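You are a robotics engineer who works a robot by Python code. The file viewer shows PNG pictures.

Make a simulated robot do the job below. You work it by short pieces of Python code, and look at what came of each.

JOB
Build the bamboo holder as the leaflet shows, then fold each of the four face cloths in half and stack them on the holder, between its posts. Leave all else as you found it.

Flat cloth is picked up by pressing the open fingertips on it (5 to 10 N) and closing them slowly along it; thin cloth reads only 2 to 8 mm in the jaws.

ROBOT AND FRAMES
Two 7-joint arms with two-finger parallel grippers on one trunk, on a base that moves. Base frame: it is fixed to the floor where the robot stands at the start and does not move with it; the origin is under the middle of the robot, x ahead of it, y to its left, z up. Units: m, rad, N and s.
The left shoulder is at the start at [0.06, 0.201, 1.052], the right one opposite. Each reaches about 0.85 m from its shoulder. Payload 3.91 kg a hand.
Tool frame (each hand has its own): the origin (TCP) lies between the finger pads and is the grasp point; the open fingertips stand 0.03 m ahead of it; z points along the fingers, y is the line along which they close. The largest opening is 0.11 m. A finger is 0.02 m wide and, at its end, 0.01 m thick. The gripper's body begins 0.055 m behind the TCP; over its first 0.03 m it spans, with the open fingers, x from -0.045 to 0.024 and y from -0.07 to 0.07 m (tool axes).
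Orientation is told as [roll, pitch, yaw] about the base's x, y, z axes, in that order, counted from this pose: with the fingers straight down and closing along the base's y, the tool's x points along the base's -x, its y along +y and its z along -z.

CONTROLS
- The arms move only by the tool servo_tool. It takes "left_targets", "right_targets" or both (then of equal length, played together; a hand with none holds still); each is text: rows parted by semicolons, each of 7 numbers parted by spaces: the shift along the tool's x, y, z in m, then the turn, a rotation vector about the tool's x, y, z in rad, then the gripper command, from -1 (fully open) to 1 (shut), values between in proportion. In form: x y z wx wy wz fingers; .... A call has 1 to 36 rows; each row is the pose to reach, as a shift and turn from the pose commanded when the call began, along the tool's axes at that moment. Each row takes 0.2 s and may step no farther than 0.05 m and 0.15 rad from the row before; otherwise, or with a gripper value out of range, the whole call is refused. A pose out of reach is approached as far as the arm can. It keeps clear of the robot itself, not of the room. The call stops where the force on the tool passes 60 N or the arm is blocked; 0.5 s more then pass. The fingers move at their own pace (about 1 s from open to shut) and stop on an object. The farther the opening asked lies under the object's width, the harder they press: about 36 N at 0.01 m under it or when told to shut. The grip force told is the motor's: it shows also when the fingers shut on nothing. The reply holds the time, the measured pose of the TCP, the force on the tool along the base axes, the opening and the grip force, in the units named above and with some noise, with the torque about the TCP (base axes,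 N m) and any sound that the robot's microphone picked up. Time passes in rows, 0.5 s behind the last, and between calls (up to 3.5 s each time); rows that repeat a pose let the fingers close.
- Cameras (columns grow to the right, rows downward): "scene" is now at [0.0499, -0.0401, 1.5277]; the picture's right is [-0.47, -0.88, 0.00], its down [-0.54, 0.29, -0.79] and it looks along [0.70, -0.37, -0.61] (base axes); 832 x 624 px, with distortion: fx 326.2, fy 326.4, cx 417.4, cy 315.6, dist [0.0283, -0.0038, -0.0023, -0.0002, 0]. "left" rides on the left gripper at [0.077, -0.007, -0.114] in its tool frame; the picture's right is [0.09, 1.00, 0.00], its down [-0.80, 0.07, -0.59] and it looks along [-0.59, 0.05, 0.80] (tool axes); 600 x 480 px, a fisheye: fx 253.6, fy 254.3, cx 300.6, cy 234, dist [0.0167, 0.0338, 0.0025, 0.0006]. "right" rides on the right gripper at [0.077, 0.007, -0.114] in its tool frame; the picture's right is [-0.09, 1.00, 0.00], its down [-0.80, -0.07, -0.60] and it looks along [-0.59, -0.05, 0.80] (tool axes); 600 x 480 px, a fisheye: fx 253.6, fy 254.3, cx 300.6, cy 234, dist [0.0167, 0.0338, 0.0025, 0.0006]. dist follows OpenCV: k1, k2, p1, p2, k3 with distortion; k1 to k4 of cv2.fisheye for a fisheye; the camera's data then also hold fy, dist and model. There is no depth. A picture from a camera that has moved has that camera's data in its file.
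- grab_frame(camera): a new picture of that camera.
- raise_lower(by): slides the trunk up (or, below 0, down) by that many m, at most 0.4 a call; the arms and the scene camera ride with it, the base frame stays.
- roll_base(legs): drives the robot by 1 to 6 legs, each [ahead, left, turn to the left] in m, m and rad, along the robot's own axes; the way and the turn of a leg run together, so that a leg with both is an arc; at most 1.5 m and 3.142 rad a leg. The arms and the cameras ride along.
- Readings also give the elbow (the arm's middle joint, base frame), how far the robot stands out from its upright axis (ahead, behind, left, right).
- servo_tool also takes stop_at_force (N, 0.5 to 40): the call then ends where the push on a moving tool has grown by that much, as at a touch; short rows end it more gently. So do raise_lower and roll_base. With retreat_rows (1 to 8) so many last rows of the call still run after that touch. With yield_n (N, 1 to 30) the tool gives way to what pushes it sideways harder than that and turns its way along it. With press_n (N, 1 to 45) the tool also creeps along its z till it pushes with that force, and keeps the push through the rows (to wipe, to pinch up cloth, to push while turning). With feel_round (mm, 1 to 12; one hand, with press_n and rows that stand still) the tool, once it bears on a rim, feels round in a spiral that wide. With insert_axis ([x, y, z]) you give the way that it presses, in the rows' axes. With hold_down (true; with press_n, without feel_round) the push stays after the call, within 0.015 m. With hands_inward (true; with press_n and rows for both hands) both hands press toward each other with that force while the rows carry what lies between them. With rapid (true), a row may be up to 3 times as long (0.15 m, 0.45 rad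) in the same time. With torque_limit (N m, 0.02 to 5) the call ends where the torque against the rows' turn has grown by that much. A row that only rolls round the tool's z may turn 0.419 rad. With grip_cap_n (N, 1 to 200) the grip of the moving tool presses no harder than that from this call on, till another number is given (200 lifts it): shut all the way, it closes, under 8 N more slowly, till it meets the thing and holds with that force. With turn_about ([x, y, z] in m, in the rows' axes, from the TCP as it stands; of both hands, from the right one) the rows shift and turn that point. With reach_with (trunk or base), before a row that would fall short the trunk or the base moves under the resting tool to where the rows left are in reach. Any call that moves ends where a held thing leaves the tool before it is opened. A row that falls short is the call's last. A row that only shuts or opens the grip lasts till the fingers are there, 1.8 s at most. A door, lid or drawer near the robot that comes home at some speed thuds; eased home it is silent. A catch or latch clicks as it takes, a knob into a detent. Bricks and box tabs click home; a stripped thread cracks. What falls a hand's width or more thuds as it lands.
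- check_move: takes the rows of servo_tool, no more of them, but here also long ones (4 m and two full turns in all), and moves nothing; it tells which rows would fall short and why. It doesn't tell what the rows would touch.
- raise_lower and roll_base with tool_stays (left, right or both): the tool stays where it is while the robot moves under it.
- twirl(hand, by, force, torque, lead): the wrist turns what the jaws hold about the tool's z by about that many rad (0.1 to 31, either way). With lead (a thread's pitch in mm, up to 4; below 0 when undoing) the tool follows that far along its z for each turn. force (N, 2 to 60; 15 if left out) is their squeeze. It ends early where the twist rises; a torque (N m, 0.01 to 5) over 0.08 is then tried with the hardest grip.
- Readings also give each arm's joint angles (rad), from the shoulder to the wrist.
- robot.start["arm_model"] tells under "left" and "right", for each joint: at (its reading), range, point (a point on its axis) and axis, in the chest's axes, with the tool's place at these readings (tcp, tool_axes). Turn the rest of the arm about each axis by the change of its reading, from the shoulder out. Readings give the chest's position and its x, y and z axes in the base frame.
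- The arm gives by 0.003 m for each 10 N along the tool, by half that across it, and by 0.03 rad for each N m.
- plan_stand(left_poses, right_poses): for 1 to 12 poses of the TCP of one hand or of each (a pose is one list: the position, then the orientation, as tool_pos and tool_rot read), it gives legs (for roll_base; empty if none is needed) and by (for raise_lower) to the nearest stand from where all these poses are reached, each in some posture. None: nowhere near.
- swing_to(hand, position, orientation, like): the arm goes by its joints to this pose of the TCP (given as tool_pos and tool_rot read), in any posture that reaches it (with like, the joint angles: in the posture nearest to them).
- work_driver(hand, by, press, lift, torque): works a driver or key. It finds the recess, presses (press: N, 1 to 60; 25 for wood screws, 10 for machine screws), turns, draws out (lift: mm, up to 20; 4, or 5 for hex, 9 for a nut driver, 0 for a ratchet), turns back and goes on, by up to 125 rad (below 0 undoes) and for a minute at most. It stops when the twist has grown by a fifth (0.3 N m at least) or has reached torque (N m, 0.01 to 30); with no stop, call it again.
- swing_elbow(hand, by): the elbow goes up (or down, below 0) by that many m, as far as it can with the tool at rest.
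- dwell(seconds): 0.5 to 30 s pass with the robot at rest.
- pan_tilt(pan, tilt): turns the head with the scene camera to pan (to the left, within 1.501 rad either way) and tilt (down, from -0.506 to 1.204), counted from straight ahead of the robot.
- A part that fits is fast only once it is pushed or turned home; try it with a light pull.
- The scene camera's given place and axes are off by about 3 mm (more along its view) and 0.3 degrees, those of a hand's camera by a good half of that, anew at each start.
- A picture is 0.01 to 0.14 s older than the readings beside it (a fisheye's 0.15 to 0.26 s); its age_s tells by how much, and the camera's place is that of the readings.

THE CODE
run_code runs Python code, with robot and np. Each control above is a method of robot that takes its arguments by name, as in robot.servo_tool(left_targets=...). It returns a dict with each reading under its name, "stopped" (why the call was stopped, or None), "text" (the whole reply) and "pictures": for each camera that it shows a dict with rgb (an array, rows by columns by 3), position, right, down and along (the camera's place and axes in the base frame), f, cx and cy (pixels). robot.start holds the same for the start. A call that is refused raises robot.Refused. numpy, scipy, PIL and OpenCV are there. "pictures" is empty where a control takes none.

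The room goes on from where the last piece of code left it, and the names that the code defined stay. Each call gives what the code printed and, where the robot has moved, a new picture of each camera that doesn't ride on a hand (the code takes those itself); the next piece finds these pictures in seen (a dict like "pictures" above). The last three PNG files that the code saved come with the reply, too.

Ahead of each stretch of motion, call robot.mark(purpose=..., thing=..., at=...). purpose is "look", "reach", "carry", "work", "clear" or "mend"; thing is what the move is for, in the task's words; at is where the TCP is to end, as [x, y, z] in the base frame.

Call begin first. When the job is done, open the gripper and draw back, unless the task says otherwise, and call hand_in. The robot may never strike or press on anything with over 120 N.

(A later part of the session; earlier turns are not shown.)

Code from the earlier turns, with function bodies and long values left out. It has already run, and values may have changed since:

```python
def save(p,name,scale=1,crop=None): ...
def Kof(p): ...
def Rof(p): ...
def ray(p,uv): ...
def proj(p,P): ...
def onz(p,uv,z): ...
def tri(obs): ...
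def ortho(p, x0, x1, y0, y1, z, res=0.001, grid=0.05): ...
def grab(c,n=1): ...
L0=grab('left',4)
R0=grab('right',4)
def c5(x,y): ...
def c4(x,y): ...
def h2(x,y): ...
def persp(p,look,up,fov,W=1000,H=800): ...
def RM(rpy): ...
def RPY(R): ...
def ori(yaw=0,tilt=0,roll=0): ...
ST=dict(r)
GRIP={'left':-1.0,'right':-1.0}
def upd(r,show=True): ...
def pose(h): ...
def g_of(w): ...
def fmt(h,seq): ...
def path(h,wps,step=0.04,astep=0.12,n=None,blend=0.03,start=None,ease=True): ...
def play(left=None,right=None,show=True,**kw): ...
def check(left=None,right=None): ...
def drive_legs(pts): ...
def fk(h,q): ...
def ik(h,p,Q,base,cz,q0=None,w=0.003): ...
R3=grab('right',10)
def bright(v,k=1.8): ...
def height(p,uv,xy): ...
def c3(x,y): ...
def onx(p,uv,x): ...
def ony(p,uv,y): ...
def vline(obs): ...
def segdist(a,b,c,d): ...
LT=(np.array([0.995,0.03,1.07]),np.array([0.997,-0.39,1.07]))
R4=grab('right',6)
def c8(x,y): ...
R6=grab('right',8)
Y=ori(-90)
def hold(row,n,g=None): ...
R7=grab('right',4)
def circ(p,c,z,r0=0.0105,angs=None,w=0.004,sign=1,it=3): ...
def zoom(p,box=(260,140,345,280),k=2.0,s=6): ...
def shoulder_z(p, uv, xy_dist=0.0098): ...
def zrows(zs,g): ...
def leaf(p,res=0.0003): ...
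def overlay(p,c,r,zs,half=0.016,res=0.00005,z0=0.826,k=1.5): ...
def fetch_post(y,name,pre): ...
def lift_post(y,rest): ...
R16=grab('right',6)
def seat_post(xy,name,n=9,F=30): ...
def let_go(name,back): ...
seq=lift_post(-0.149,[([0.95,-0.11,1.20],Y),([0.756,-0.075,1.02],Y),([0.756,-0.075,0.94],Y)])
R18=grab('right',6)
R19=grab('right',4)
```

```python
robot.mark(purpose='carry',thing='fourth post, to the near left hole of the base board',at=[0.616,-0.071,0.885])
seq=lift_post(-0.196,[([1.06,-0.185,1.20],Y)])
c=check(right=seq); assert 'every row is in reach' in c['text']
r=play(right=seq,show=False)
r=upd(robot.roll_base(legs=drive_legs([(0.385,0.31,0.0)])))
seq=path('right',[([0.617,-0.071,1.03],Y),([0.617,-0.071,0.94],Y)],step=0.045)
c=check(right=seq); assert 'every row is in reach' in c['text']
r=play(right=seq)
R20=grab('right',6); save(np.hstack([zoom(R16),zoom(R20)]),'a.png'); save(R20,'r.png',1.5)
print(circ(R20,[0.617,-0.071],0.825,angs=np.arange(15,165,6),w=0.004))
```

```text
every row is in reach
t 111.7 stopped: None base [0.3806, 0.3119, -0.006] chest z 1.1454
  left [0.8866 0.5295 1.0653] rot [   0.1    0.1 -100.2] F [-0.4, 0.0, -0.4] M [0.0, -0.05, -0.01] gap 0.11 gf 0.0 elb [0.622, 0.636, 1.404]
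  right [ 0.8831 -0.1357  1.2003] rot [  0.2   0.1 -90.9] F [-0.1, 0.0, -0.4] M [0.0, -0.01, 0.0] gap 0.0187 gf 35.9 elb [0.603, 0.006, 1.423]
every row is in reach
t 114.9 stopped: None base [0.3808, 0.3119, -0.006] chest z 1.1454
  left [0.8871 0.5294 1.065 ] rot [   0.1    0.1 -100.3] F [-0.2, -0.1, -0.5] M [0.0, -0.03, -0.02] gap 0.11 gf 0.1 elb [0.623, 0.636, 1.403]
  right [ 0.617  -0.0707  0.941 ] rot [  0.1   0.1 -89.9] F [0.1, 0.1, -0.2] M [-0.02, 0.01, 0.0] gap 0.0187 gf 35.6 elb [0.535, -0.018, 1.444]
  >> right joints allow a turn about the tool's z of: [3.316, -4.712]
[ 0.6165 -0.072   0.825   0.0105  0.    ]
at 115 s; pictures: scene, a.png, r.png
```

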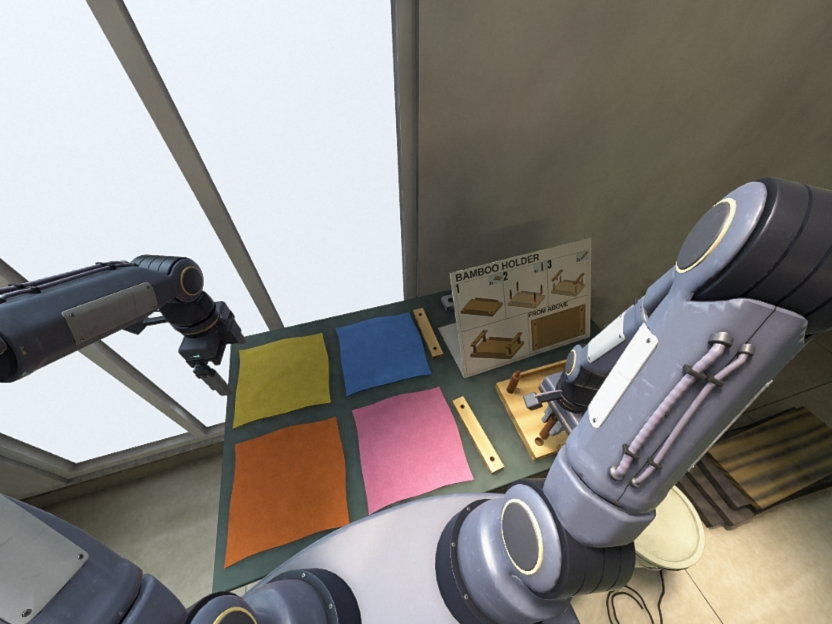

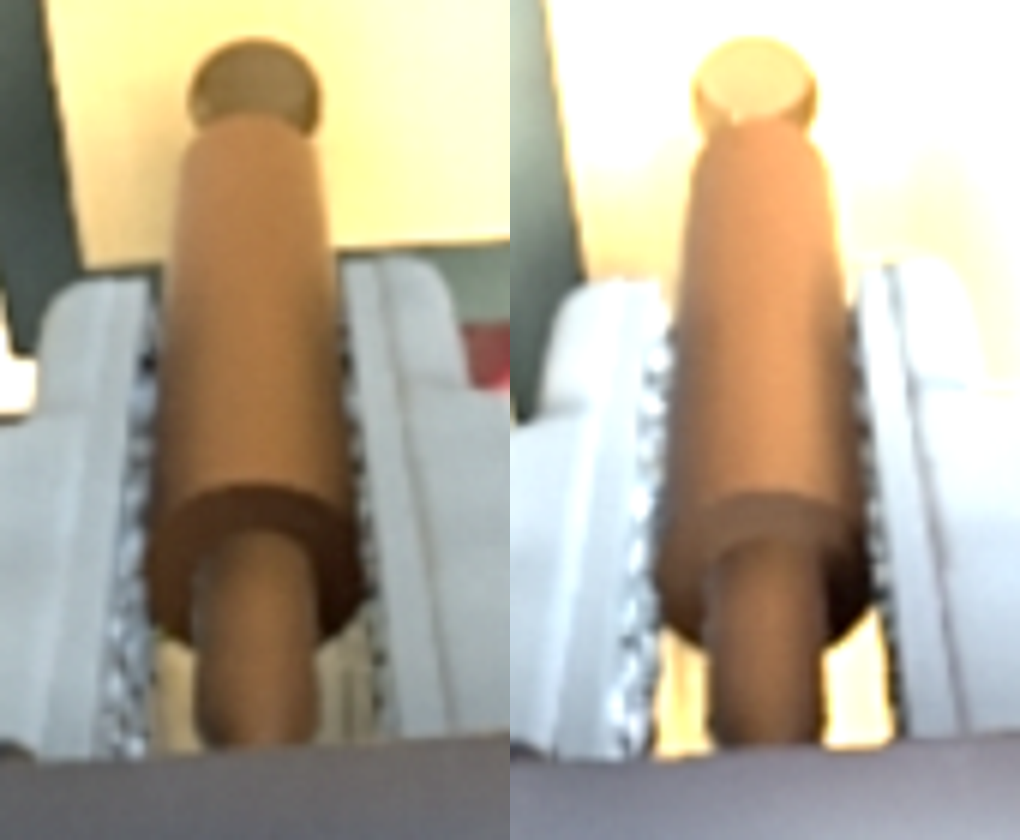

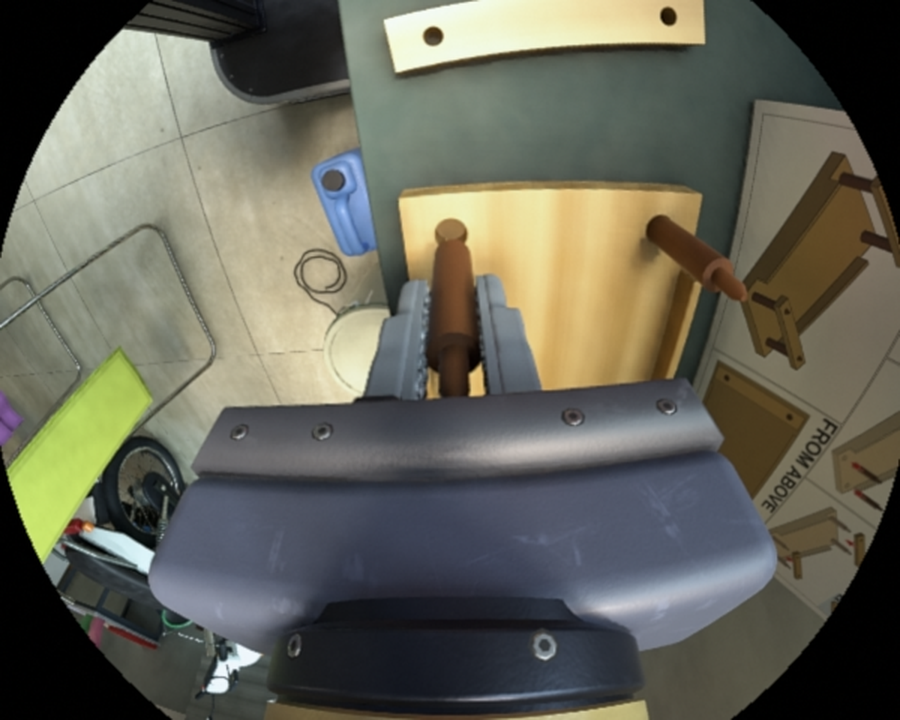

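```python
r=seat_post([0.6162,-0.0713],'fourth post',n=11)
def h15(x,y): return ((x+.5)/1.5-.5,(y+.5)/1.5-.5)
print(tri([(R20,h15(433,36)),(R4,h2(386,304))]),tri([(R20,h15(668,16)),(R4,h2(524,268)),(R3,(320/1.6,189/1.6)),(R18,h15(433,5))]))
for z in (0.813,0.815,0.817):
    a=circ(R20,onz(R20,[h15(433,36)],z)[0],z,r0=0.0055,w=0.003); b=circ(R20,onz(R20,[h15(668,16)],z)[0],z,r0=0.0055,w=0.003); print(a,b,np.linalg.norm(a[:2]-b[:2]))
    a=circ(R6,[1.0892,0.0679],z,r0=0.0055,w=0.003); b=circ(R6,[0.9486,0.0677],z,r0=0.0055,w=0.003); print('   far',a,b,np.linalg.norm(a[:2]-b[:2]))
save(ortho(R7,0.9,1.14,0.0,0.12,0.815,0.00025,0.02),'a.png')
```

```text
t 116.0 stopped: None base [0.3808, 0.3119, -0.006] chest z 1.1454
  left [0.8871 0.5293 1.0651] rot [   0.1    0.1 -100.3] F [0.0, -0.1, -0.3] M [0.01, -0.01, -0.02] gap 0.11 gf 0.1 elb [0.623, 0.636, 1.403]
  right [ 0.6164 -0.0716  0.912 ] rot [  0.1   0.2 -89.9] F [0.3, 0.1, -0.2] M [-0.02, 0.03, 0.0] gap 0.0187 gf 36.0 elb [0.566, -0.036, 1.424]
  >> right joints allow a turn about the tool's z of: [3.491, -4.887]
t 118.3 stopped: None base [0.3808, 0.3119, -0.006] chest z 1.1455
  left [0.8869 0.5307 1.0644] rot [   0.1    0.  -100.3] F [-0.2, -0.1, -0.3] M [0.01, -0.04, -0.02] gap 0.11 gf 0.1 elb [0.624, 0.636, 1.403]
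  right [ 0.6161 -0.0705  0.8853] rot [ -0.1  -0.3 -90.4] F [-0.3, 2.3, 26.2] M [0.03, 0.07, -0.01] gap 0.0187 gf 35.5 elb [0.593, -0.051, 1.401]
  >> right joints allow a turn about the tool's z of: [3.491, -5.061]
(array([0.6168, 0.0482, 0.818 ]), [array([-0., -0.]), array([0., 0.])]) (array([0.7566, 0.063 , 0.8155]), [array([-0.4,  1. ]), array([ 0.6, -0.4]), array([-1.3, -0.9]), array([ 0.4, -1.8])])
[0.6165 0.0492 0.813  0.0057 0.    ] [0.7585 0.0646 0.813  0.0056 0.0001] 0.14280622962803977
   far [1.0889 0.0684 0.813  0.0055 0.0001] [0.9471 0.0679 0.813  0.0056 0.0001] 0.14180659821907113
[0.6166 0.0488 0.815  0.0056 0.    ] [0.7574 0.0641 0.815  0.0056 0.0001] 0.14163177214245706
   far [1.0891 0.0681 0.815  0.0054 0.0001] [0.9483 0.0676 0.815  0.0055 0.0001] 0.14078414324074484
[0.6166 0.0485 0.817  0.0056 0.    ] [0.7563 0.0636 0.817  0.0055 0.0001] 0.14045794826239622
   far [1.0893 0.0678 0.817  0.0054 0.0001] [0.9496 0.0673 0.817  0.0055 0.0001] 0.1397619381774817
at 118 s; pictures: scene, a.png
```

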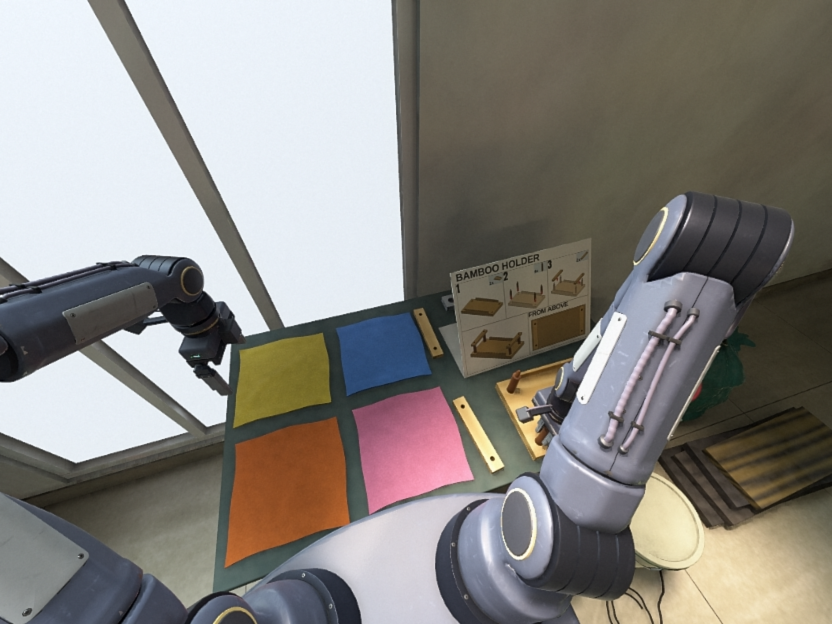

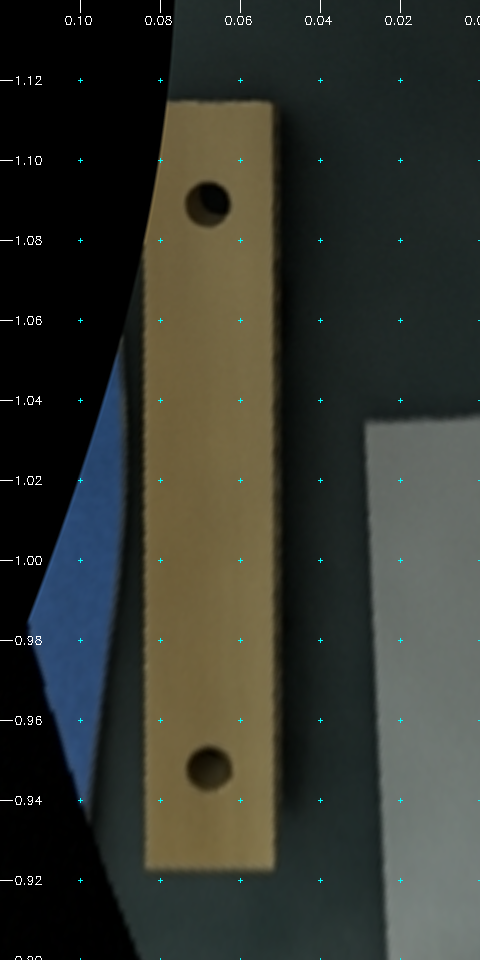

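```python
let_go('fourth post',0.008)
YR=ori(6.2)
robot.mark(purpose='reach',thing='first rail',at=[0.7214,0.060,0.834])
a=path('right',[([0.6162,-0.0713,0.975],Y),([0.70,0.05,0.975],ori(-10),g_of(0.052)),([0.7214,0.060,0.90],YR)],step=0.04,astep=0.14,blend=0.02)
a+=[(np.array([0.7214,0.060,z]),YR,g_of(0.052)) for z in (0.875,0.853,0.840,0.834)]
c=check(right=a); assert 'every row is in reach' in c['text']
r=play(right=a)
R21=grab('right',4); save(R21,'r.png',1.5)
```

```text
every row is in reach
t 123.5 stopped: None base [0.3808, 0.3119, -0.006] chest z 1.1454
  left [0.8872 0.5298 1.0649] rot [   0.1    0.1 -100.3] F [-0.1, -0.1, -0.3] M [0.01, -0.02, -0.02] gap 0.11 gf 0.1 elb [0.622, 0.636, 1.404]
  right [0.7214 0.0608 0.8346] rot [0.1 0.1 6.4] F [0.0, 0.7, 0.3] M [0.01, 0.04, 0.01] gap 0.0509 gf 0.4 elb [0.702, 0.053, 1.352]
  >> right joints allow a turn about the tool's z of: [4.538, -4.014]
at 124 s; pictures: scene, r.png
```

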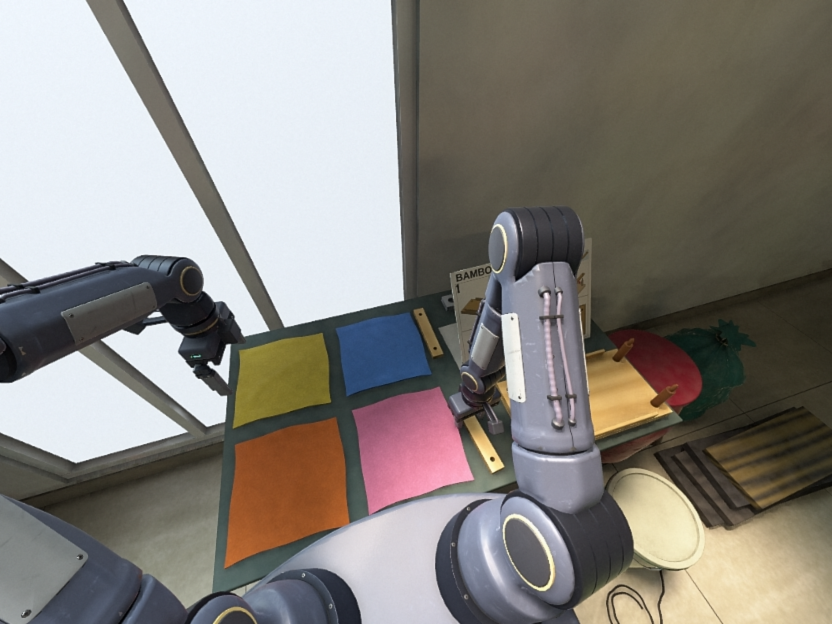

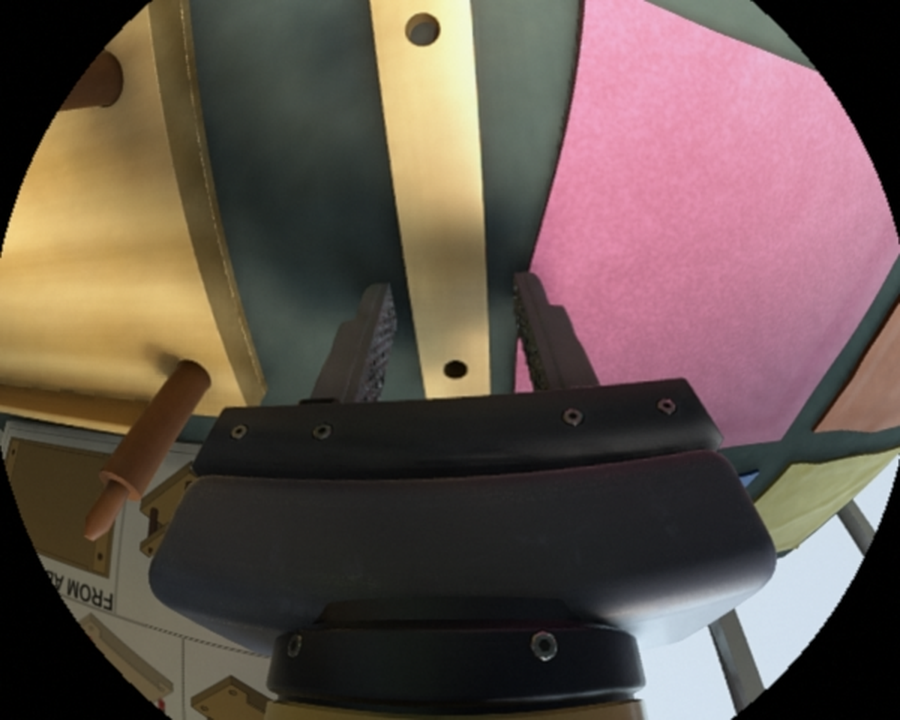

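```python
robot.mark(purpose='reach',thing='first rail',at=[0.7214,0.060,0.836])
r=upd(robot.servo_tool(right_targets='0 -0.0008 -0.0015 0 0 0 %.3f; 0 -0.0008 -0.0015 0 0 0 1'%g_of(0.052))); GRIP['right']=1.0
R22=grab('right',4)
robot.mark(purpose='carry',thing='first rail, onto the right pair of posts',at=[0.7186,-0.40,0.932])
Y0=ori(0)
p=pose('right')[0]
a=path('right',[([p[0],p[1],0.87],YR)],n=3,ease=False)
a+=path('right',[([0.72,0.045,0.99],ori(4)),([0.7186,-0.30,0.99],Y0),([0.7186,-0.368,0.975],Y0)],start=a[-1],step=0.045,blend=0.025)
c=check(right=a); assert 'every row is in reach' in c['text']
r=play(right=a)
R23=grab('right',8); save(R22,'a.png',1.5); save(R23,'r.png',2)
```

```text
t 124.6 stopped: None base [0.3808, 0.3119, -0.006] chest z 1.1454
  left [0.8872 0.5297 1.0649] rot [   0.1    0.  -100.3] F [-0.1, 0.1, -0.3] M [-0.01, -0.01, -0.02] gap 0.11 gf 0.0 elb [0.623, 0.636, 1.404]
  right [0.7206 0.0601 0.8361] rot [0.1 0.2 6.4] F [0.3, 0.2, 0.0] M [-0.02, 0.02, -0.01] gap 0.031 gf 36.5 elb [0.7, 0.051, 1.353]
  >> right joints allow a turn about the tool's z of: [4.538, -4.014]
every row is in reach
t 128.4 stopped: None base [0.3808, 0.3119, -0.006] chest z 1.1451
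  left [0.887  0.5289 1.0652] rot [   0.1    0.1 -100.2] F [-0.4, -0.2, -0.4] M [0.03, -0.07, 0.0] gap 0.11 gf 0.1 elb [0.623, 0.636, 1.403]
  right [ 0.719  -0.3685  0.9748] rot [ 0.  -0.2  0.4] F [0.5, 0.2, -0.7] M [-0.03, 0.04, 0.0] gap 0.031 gf 35.5 elb [0.574, -0.136, 1.335]
  >> right joints allow a turn about the tool's z of: [4.538, -2.269]
at 128 s; pictures: scene, a.png, r.png
```

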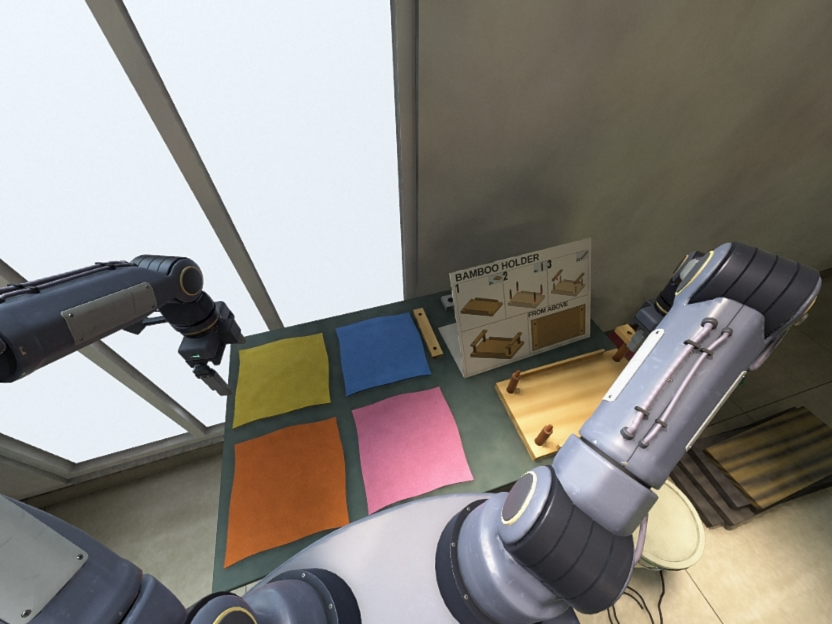

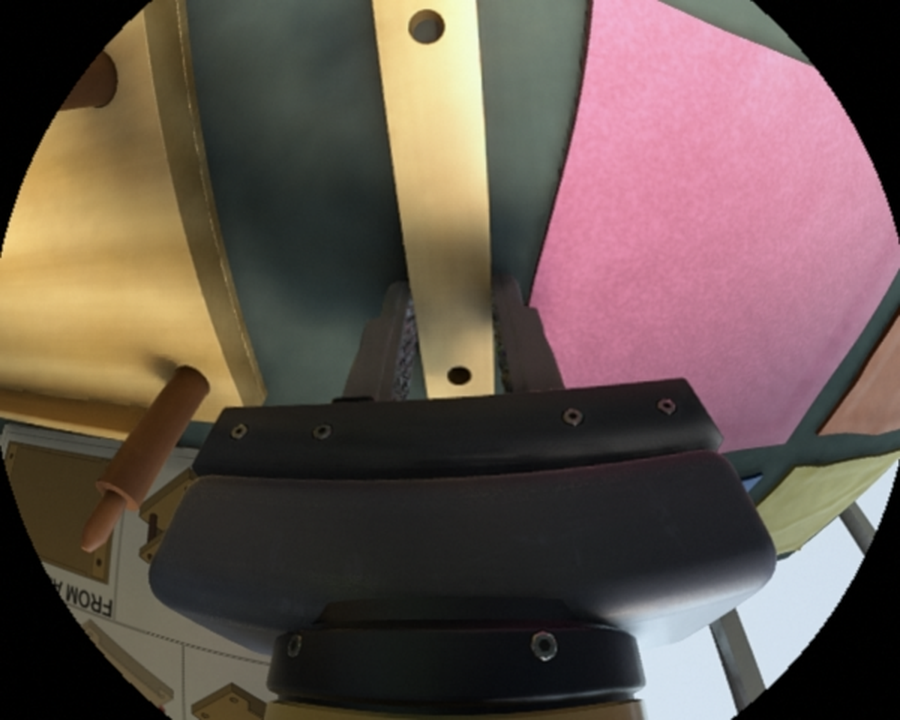

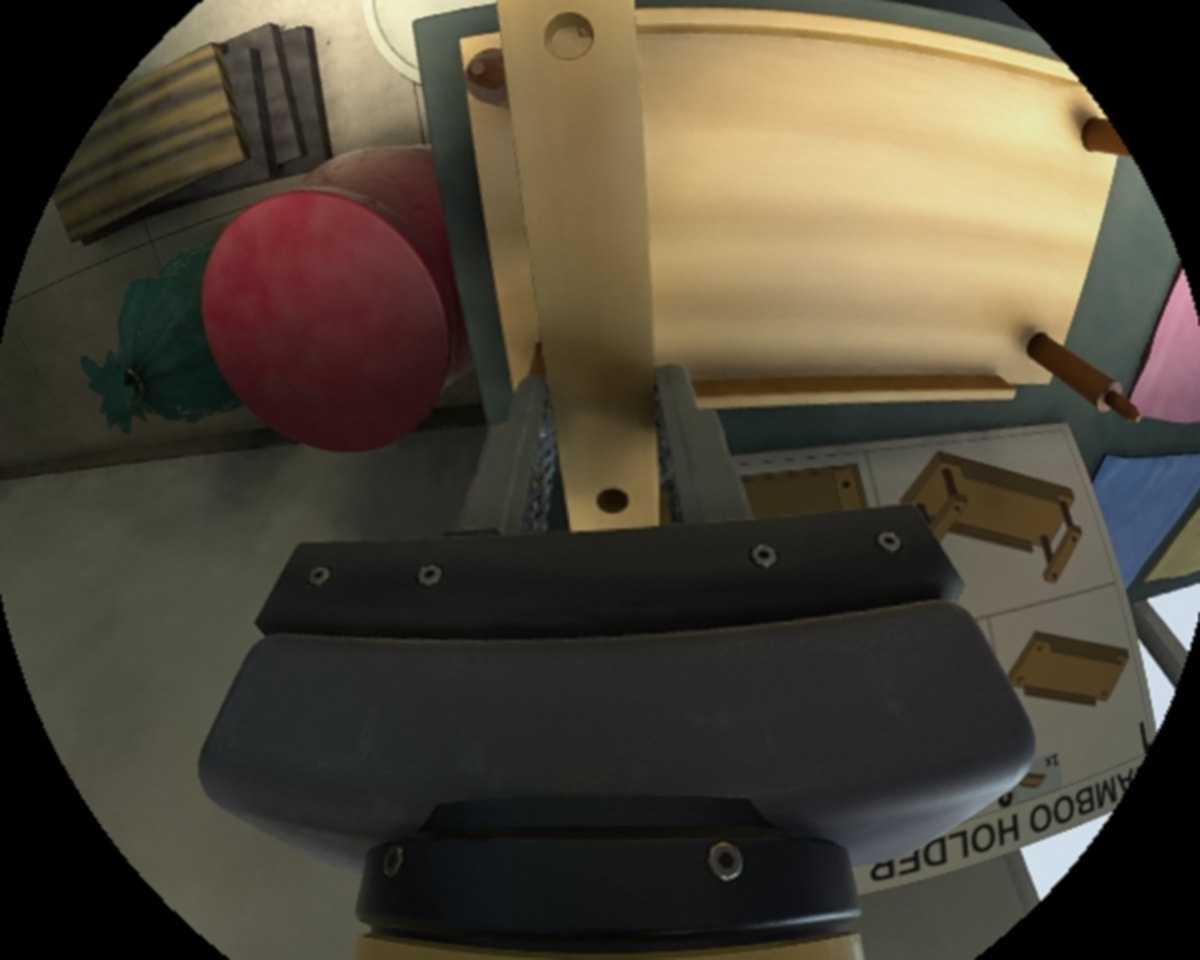

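```python
def camtcp(P,h='right'):
    # TCP pose that belongs to the picture (from the camera's mount)
    Qc=Rof(P); Q=Qc@MOUNT[h].T
    return P['position']-Q@np.array([0.077,0.007 if h=='right' else -0.007,-0.114]),Q
MOUNT={'right':RM(robot.start['right_tool_rot']).T@Rof(R0),'left':RM(robot.start['left_tool_rot']).T@Rof(L0)}
p,Q=camtcp(R23); print(p,np.degrees(RPY(Q)))
for dz in (0.018,0.020,0.022):
    z=p[2]-dz
    b=circ(R23,onz(R23,[h2(612,500)],z)[0],z,r0=0.0055,w=0.003); a=onz(R23,[h2(569,35.5)],z)[0]
    print(dz,(a-p)@Q,(b[:3]-p)@Q,b[3],np.linalg.norm(a[:2]-b[:2]))
p2,Q2=camtcp(R22)
a=circ(R22,onz(R22,[h15(427,26)],0.816)[0],0.816,r0=0.0055,w=0.003); b=circ(R22,onz(R22,[h15(459,376)],0.816)[0],0.816,r0=0.0055,w=0.003)
print('R22',(a[:3]-p2)@Q2,(b[:3]-p2)@Q2,a[3],b[3])
save(ortho(bright(R23,1.6),0.58,0.66,-0.44,-0.36,0.896,0.0001,0.01),'a.png')
save(ortho(bright(R23,1.2),0.56,0.82,-0.46,-0.02,0.826,0.0004,0.02),'b.png')
print('NR shoulder',circ(R23,[0.6135,-0.3996],0.896,r0=0.0098,angs=np.arange(180,360,6),w=0.003))
```

```text
[ 0.7189 -0.3683  0.9759] [ 0.0246 -0.1118  0.4144]
0.018 [0.1033 0.0016 0.0178] [-0.034   0.0007  0.0181] 0.005439229197925407 0.13730220671400875
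0.02 [0.1037 0.0015 0.0198] [-0.0357  0.0006  0.0201] 0.005521741127460994 0.1393841793433579
0.022 [0.1041 0.0014 0.0218] [-0.0374  0.0005  0.0221] 0.0056041742024989195 0.14146669607792173
R22 [0.1041 0.0012 0.0216] [-0.0365  0.0006  0.0209] 0.005728768303240478 0.005504370491472587
NR shoulder [ 0.6141 -0.3968  0.896   0.0104  0.0006]
at 128 s; pictures: a.png, b.png
```

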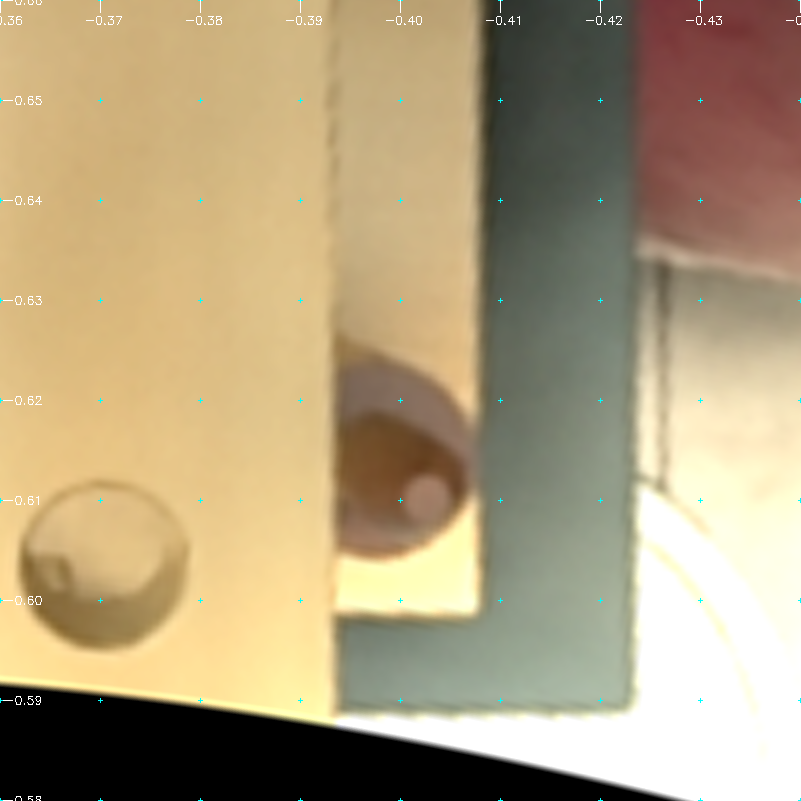

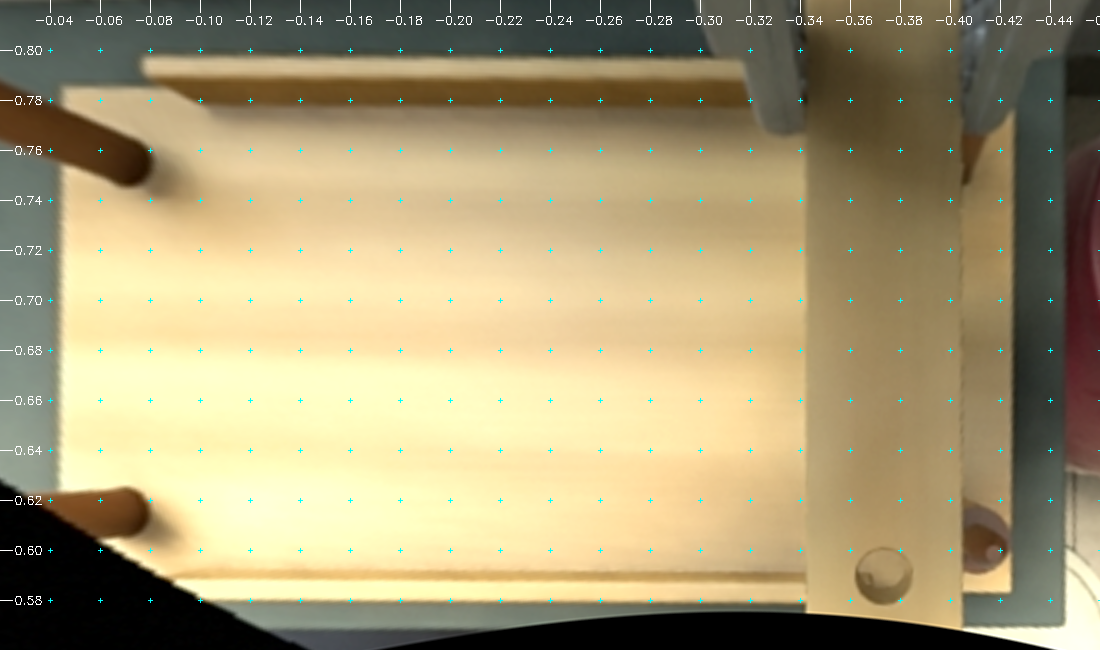

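```python
a=path('right',[([0.7179,-0.3993,0.968],Y0),([0.7179,-0.3993,0.958],Y0)],step=0.015,blend=0.004)
r=play(right=a)
R24=grab('right',6)
p,Q=camtcp(R24); print(p,np.degrees(RPY(Q)))
save(ortho(bright(R24,1.4),0.59,0.64,-0.425,-0.375,0.918,0.00007,0.005),'a.png'); save(R24,'r.png',1.5)
print('holes',p+Q@[0.1039,0.0015,0.0366],p+Q@[-0.0362,0.0006,0.0366])
```

```text
t 129.8 stopped: None base [0.3808, 0.3119, -0.006] chest z 1.1451
  left [0.8871 0.5287 1.0652] rot [   0.1    0.1 -100.3] F [-0.2, -0.1, -0.4] M [0.02, -0.05, -0.01] gap 0.11 gf 0.0 elb [0.623, 0.636, 1.403]
  right [ 0.7176 -0.3992  0.9573] rot [ 0.1 -0.2 -0.1] F [0.3, 0.3, -0.5] M [-0.05, 0.03, 0.0] gap 0.031 gf 35.2 elb [0.579, -0.155, 1.304]
  >> right joints allow a turn about the tool's z of: [4.363, -2.094]
[ 0.7175 -0.3989  0.9583] [ 0.1171 -0.1049 -0.0943]
holes [ 0.6137 -0.3971  0.9215] [ 0.7538 -0.3983  0.9218]
at 130 s; pictures: scene, a.png, r.png
```

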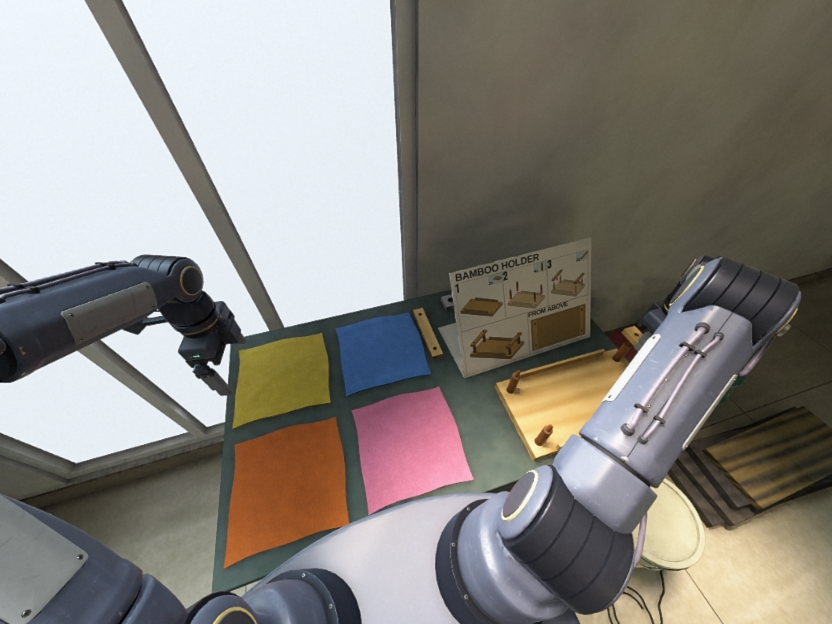

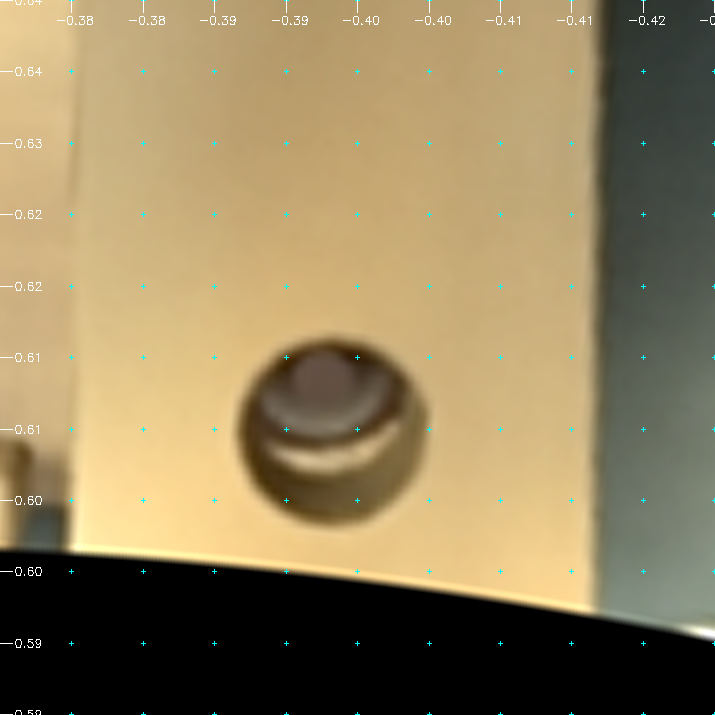

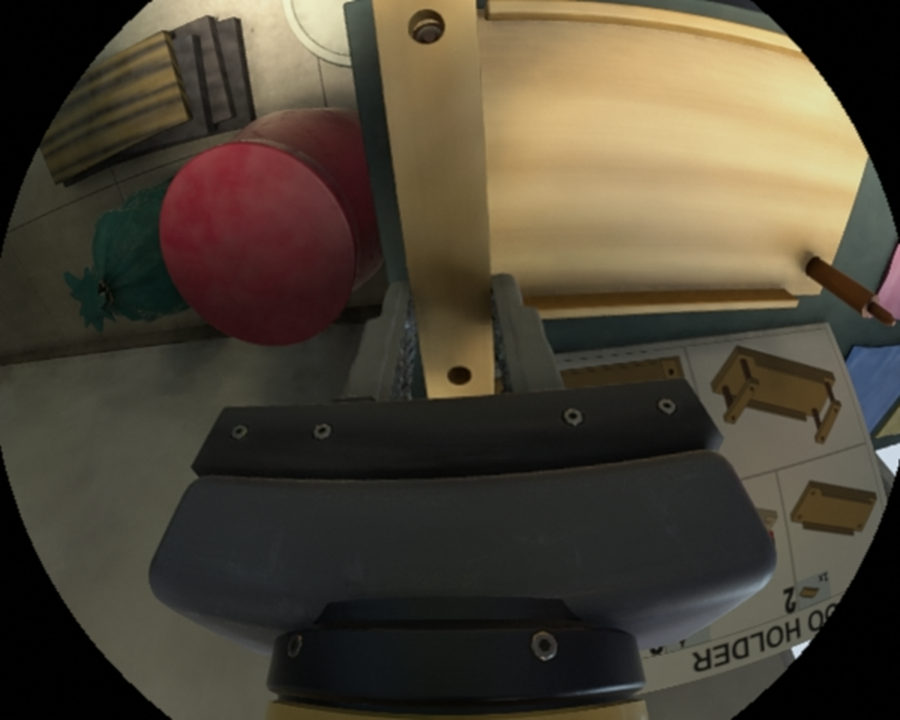

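```python
robot.mark(purpose='work',thing='first rail, pressed home on the right posts',at=[0.7176,-0.3995,0.932])
r=upd(robot.servo_tool(right_targets='; '.join(['0 -0.0003 0 0 0 0 1']*12),press_n=20))
R25=grab('right',6); save(R25,'r.png',1.5)
S7=grab('scene',4); save(bright(S7,1.3),'a.png',8,(570,290,690,400))
```

```text
t 132.4 stopped: None base [0.3808, 0.3119, -0.006] chest z 1.1451
  left [0.8869 0.5301 1.0648] rot [   0.1    0.  -100.3] F [0.0, 0.0, -0.3] M [-0.01, -0.01, 0.0] gap 0.11 gf 0.0 elb [0.623, 0.636, 1.403]
  right [ 0.718  -0.4     0.9317] rot [-0.2 -0.1 -0.2] F [-0.8, 1.1, 18.8] M [0.11, 0.16, -0.03] gap 0.031 gf 36.3 elb [0.583, -0.161, 1.288]
  >> right joints allow a turn about the tool's z of: [4.363, -2.094]
at 132 s; pictures: scene, r.png, a.png
```

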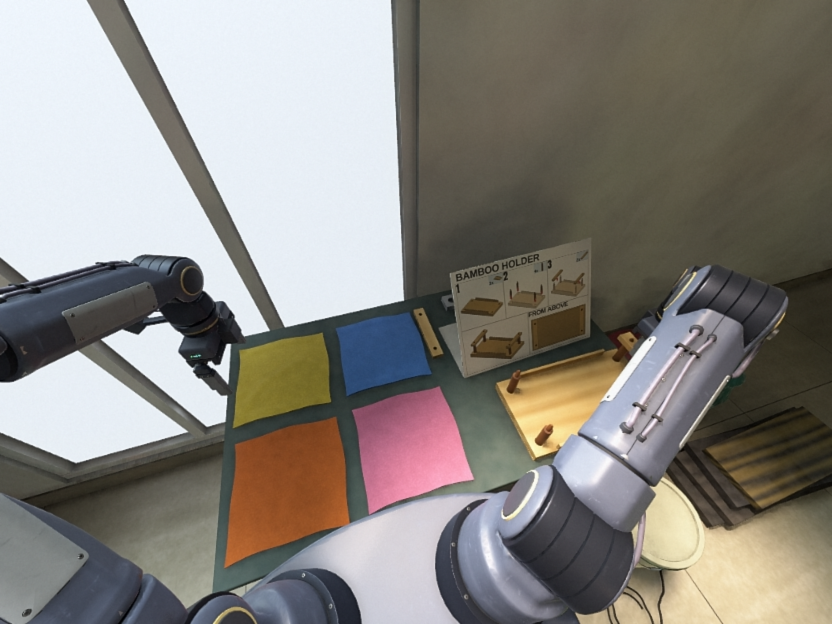

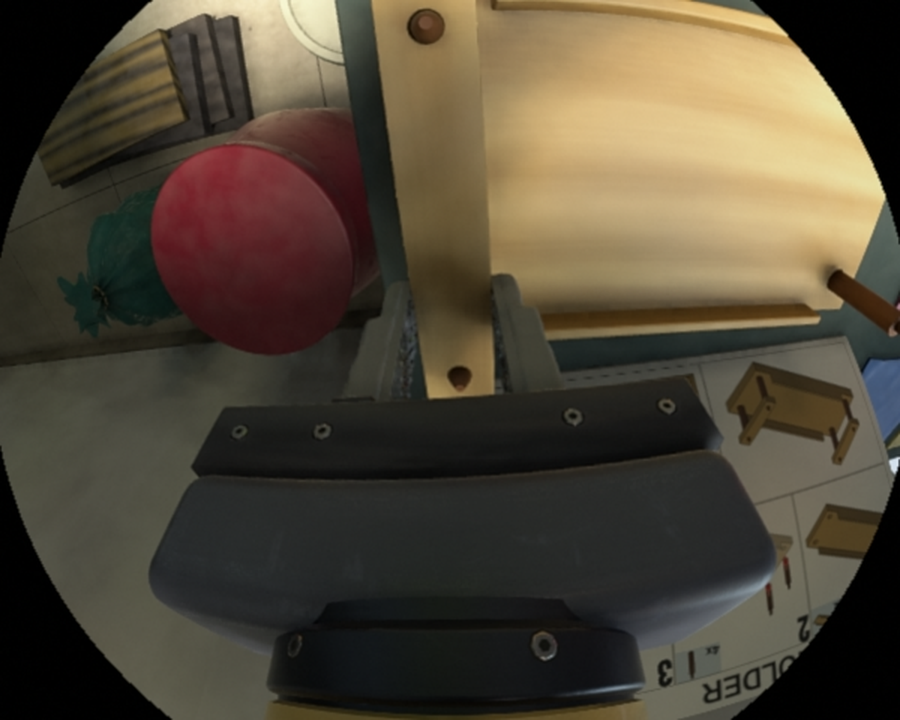

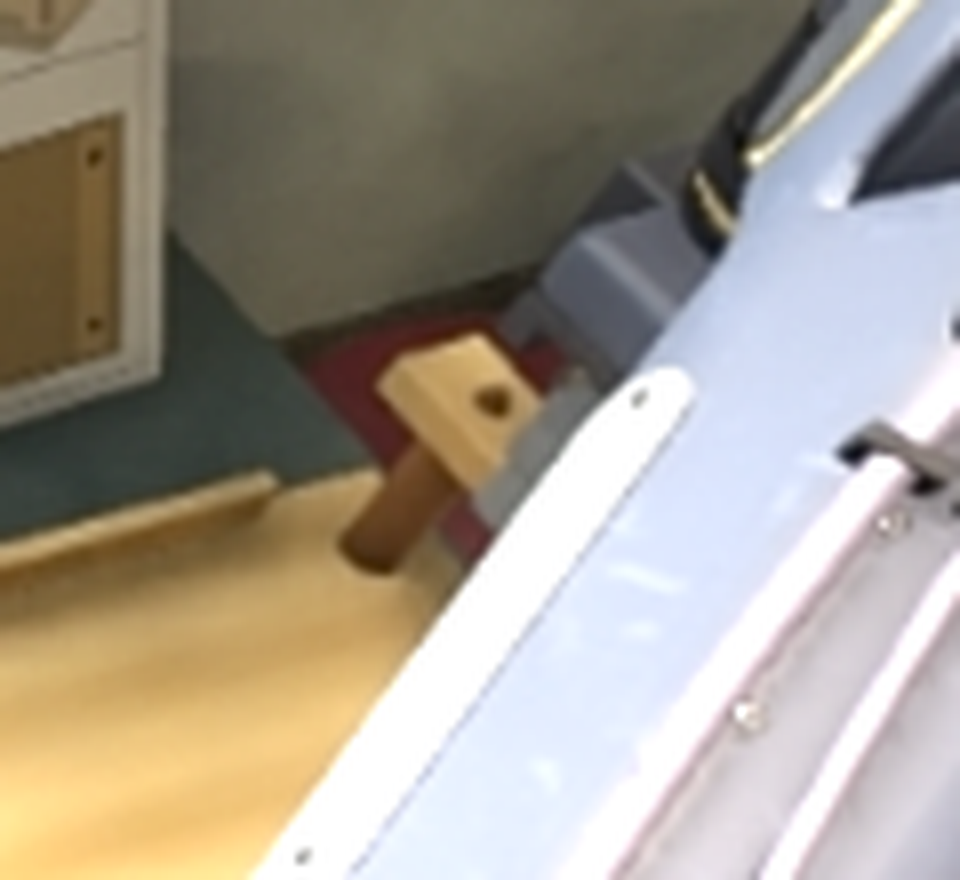

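```python
r=upd(robot.servo_tool(right_targets=zrows([0.007,0.007,0.007],1)))
GR=g_of(0.046)
robot.mark(purpose='clear',thing='first rail',at=[0.718,-0.40,0.99])
upd(robot.servo_tool(right_targets=zrows([-0.008,-0.0145],1)+'; '+zrows([-0.0145],g_of(0.05)))); GRIP['right']=g_of(0.05)
C=np.array([0.99,0.03,1.07]); LE=(np.array([0.838,0.026,0.80]),C)
for base in ([0.556,0.28,0],[0.53,0.33,0],[0.51,0.40,0]):
  for tl in (-15,-20):
    for nm,p in [('rail far',[1.062,0.068,0.836]),('L rail',[0.73,-0.072,0.935])]:
        q,e,el,wr=ik('right',p,ori(0,tl),base,1.146,q0=[0.1,0.9,0.1,1.3,-0.5,0.8,0.3])
        print(base,tl,nm,q.round(2),'err %.4f'%e,el.round(3),wr.round(3),'clear %.3f %.3f'%(segdist(el,wr,*LT),segdist(el,wr,*LE)))
```

```text
t 133.1 stopped: None base [0.3808, 0.3119, -0.006] chest z 1.1453
  left [0.8868 0.5309 1.0645] rot [   0.1    0.  -100.3] F [-0.1, 0.0, -0.1] M [0.01, -0.01, 0.0] gap 0.11 gf 0.2 elb [0.624, 0.636, 1.403]
  right [ 0.7183 -0.4006  0.9297] rot [-0.4 -0.4 -0.2] F [-1.8, 1.5, 28.7] M [0.09, 0.07, -0.04] gap 0.0311 gf 36.1 elb [0.584, -0.162, 1.286]
  >> right joints allow a turn about the tool's z of: [4.363, -2.094]
t 134.8 stopped: None base [0.3808, 0.3119, -0.006] chest z 1.1451
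  left [0.8871 0.5286 1.0655] rot [   0.1    0.1 -100.3] F [-0.1, -0.2, -0.4] M [0.01, -0.02, -0.01] gap 0.11 gf 0.0 elb [0.623, 0.636, 1.403]
  right [ 0.7173 -0.3994  0.928 ] rot [ 0.   0.1 -0.2] F [0.4, 0.2, 0.0] M [-0.03, 0.06, 0.0] gap 0.05 gf 0.1 elb [0.583, -0.1609, 1.289]
  >> right joints allow a turn about the tool's z of: [4.363, -2.094]
[0.556, 0.28, 0] -15 rail far [ 0.12  1.13  0.04  1.34 -0.49  0.97  0.29] err 0.0000 [ 0.922 -0.006  1.268] [1.115 0.068 1.034] clear 0.071 0.075
[0.556, 0.28, 0] -15 L rail [ 0.5   0.29 -0.25  2.44 -0.79  0.52  0.03] err 0.0001 [ 0.704 -0.076  1.435] [ 0.783 -0.072  1.133] clear 0.222 0.234
[0.556, 0.28, 0] -20 rail far [ 0.13  1.18  0.05  1.25 -0.47  1.1   0.26] err 0.0000 [ 0.928 -0.004  1.254] [1.132 0.068 1.029] clear 0.074 0.078
[0.556, 0.28, 0] -20 L rail [ 0.47  0.34 -0.23  2.4  -0.76  0.62  0.04] err 0.0001 [ 0.718 -0.079  1.429] [ 0.8   -0.072  1.128] clear 0.204 0.219
[0.53, 0.33, 0] -15 rail far [ 0.21  1.16  0.05  1.19 -0.49  1.06  0.17] err 0.0000 [0.896 0.022 1.251] [1.115 0.068 1.034] clear 0.063 0.066
[0.53, 0.33, 0] -15 L rail [ 0.6   0.33 -0.21  2.27 -0.68  0.6  -0.19] err 0.0001 [ 0.681 -0.039  1.426] [ 0.783 -0.072  1.133] clear 0.222 0.234
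[0.53, 0.33, 0] -20 rail far [ 0.21  1.21  0.05  1.09 -0.47  1.19  0.14] err 0.0000 [0.902 0.027 1.236] [1.132 0.068 1.029] clear 0.065 0.068
[0.53, 0.33, 0] -20 L rail [ 0.57  0.37 -0.21  2.22 -0.67  0.7  -0.15] err 0.0001 [ 0.695 -0.042  1.42 ] [ 0.8   -0.072  1.128] clear 0.204 0.219
[0.51, 0.4, 0] -15 rail far [ 0.31  1.2   0.05  1.01 -0.5   1.16  0.01] err 0.0001 [0.872 0.065 1.23 ] [1.115 0.068 1.034] clear 0.060 0.062
[0.51, 0.4, 0] -15 L rail [ 0.75  0.39 -0.17  2.03 -0.57  0.7  -0.41] err 0.0001 [0.666 0.009 1.411] [ 0.783 -0.072  1.133] clear 0.222 0.234
[0.51, 0.4, 0] -20 rail far [ 0.3   1.26  0.05  0.89 -0.48  1.29 -0.01] err 0.0001 [0.879 0.072 1.212] [1.132 0.068 1.029] clear 0.062 0.064
[0.51, 0.4, 0] -20 L rail [ 0.7   0.43 -0.18  1.99 -0.6   0.79 -0.37] err 0.0001 [0.68  0.008 1.404] [ 0.8   -0.072  1.128] clear 0.204 0.219
at 135 s; pictures: scene
```

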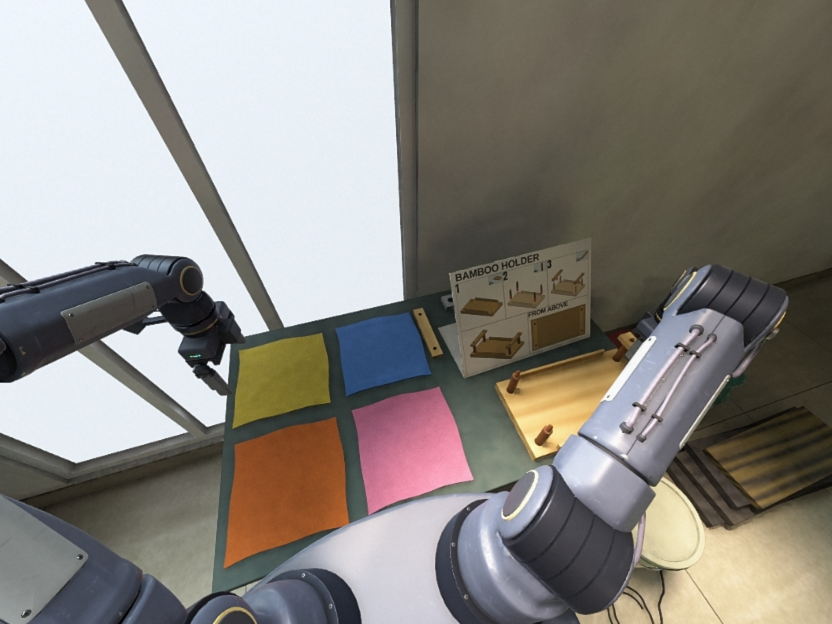

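```python
YT=ori(0,-15)
robot.mark(purpose='reach',thing='second rail',at=[1.075,0.068,0.837])
a=path('right',[([0.7175,-0.3994,1.0],Y0),([0.88,0.13,1.11],YT,GR)],step=0.045,blend=0.03)
c=check(right=a); assert 'every row is in reach' in c['text']
r=play(right=a)
r=upd(robot.roll_base(legs=drive_legs([(0.556,0.28,0.0)])))
a=path('right',[([1.075,0.075,0.93],YT),([1.075,0.068,0.88],YT)],step=0.04,blend=0.02)
c=check(right=a); assert 'every row is in reach' in c['text']
r=play(right=a)
def wrist(h): p,Q=pose(h); return p-0.205*Q[:,2]
el=np.array(ST['right_elbow']); print('clear',segdist(el,wrist('right'),*LT),segdist(el-[0,0,0.03],wrist('right')-[0,0,0.043],*LT))
R26=grab('right',6); save(bright(R26,1.5),'r.png',1.5)
print(circ(R26,[1.0891,0.068],0.816,r0=0.0055,w=0.004),circ(R26,[0.949,0.0675],0.816,r0=0.0055,w=0.004))
```

```text
every row is in reach
t 139.1 stopped: None base [0.3808, 0.3119, -0.006] chest z 1.1451
  left [0.8872 0.5299 1.0649] rot [   0.1    0.  -100.3] F [-0.2, -0.3, -0.4] M [0.05, -0.03, -0.01] gap 0.11 gf 0.0 elb [0.622, 0.636, 1.403]
  right [0.8817 0.1296 1.1102] rot [ 0.  14.8 -0.3] F [0.4, 0.0, 0.1] M [0.01, 0.05, 0.0] gap 0.047 gf 0.2 elb [0.644, 0.061, 1.411]
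  >> right joints allow a turn about the tool's z of: [3.665, -3.665]
t 140.9 stopped: None base [0.5563, 0.2792, -0.004] chest z 1.145
  left [1.0627 0.5004 1.0643] rot [  0.    0.  -99.9] F [-0.3, -0.4, -0.5] M [0.05, -0.06, -0.01] gap 0.11 gf 0.0 elb [0.797, 0.605, 1.403]
  right [1.0595 0.1001 1.1098] rot [ 0.  14.9  0. ] F [0.4, 0.3, -0.1] M [-0.04, 0.05, 0.02] gap 0.047 gf 0.1 elb [0.821, 0.031, 1.41]
every row is in reach
t 143.3 stopped: None base [0.5561, 0.2792, -0.004] chest z 1.1451
  left [1.0618 0.5005 1.0649] rot [  0.1   0.  -99.9] F [-0.2, -0.3, -0.3] M [0.03, -0.03, 0.0] gap 0.11 gf 0.1 elb [0.796, 0.605, 1.404]
  right [1.0753 0.0685 0.8803] rot [ 0.  14.8  0.1] F [0.4, 0.2, 0.1] M [-0.03, 0.05, 0.01] gap 0.047 gf 0.1 elb [0.911, 0.029, 1.304]
  >> right joints allow a turn about the tool's z of: [3.491, -3.491]
clear 0.10519820948330641 0.07886166181366051
[1.0908 0.069  0.816  0.0055 0.0001] [0.9503 0.0688 0.816  0.0056 0.0001]
at 143 s; pictures: scene, r.png
```

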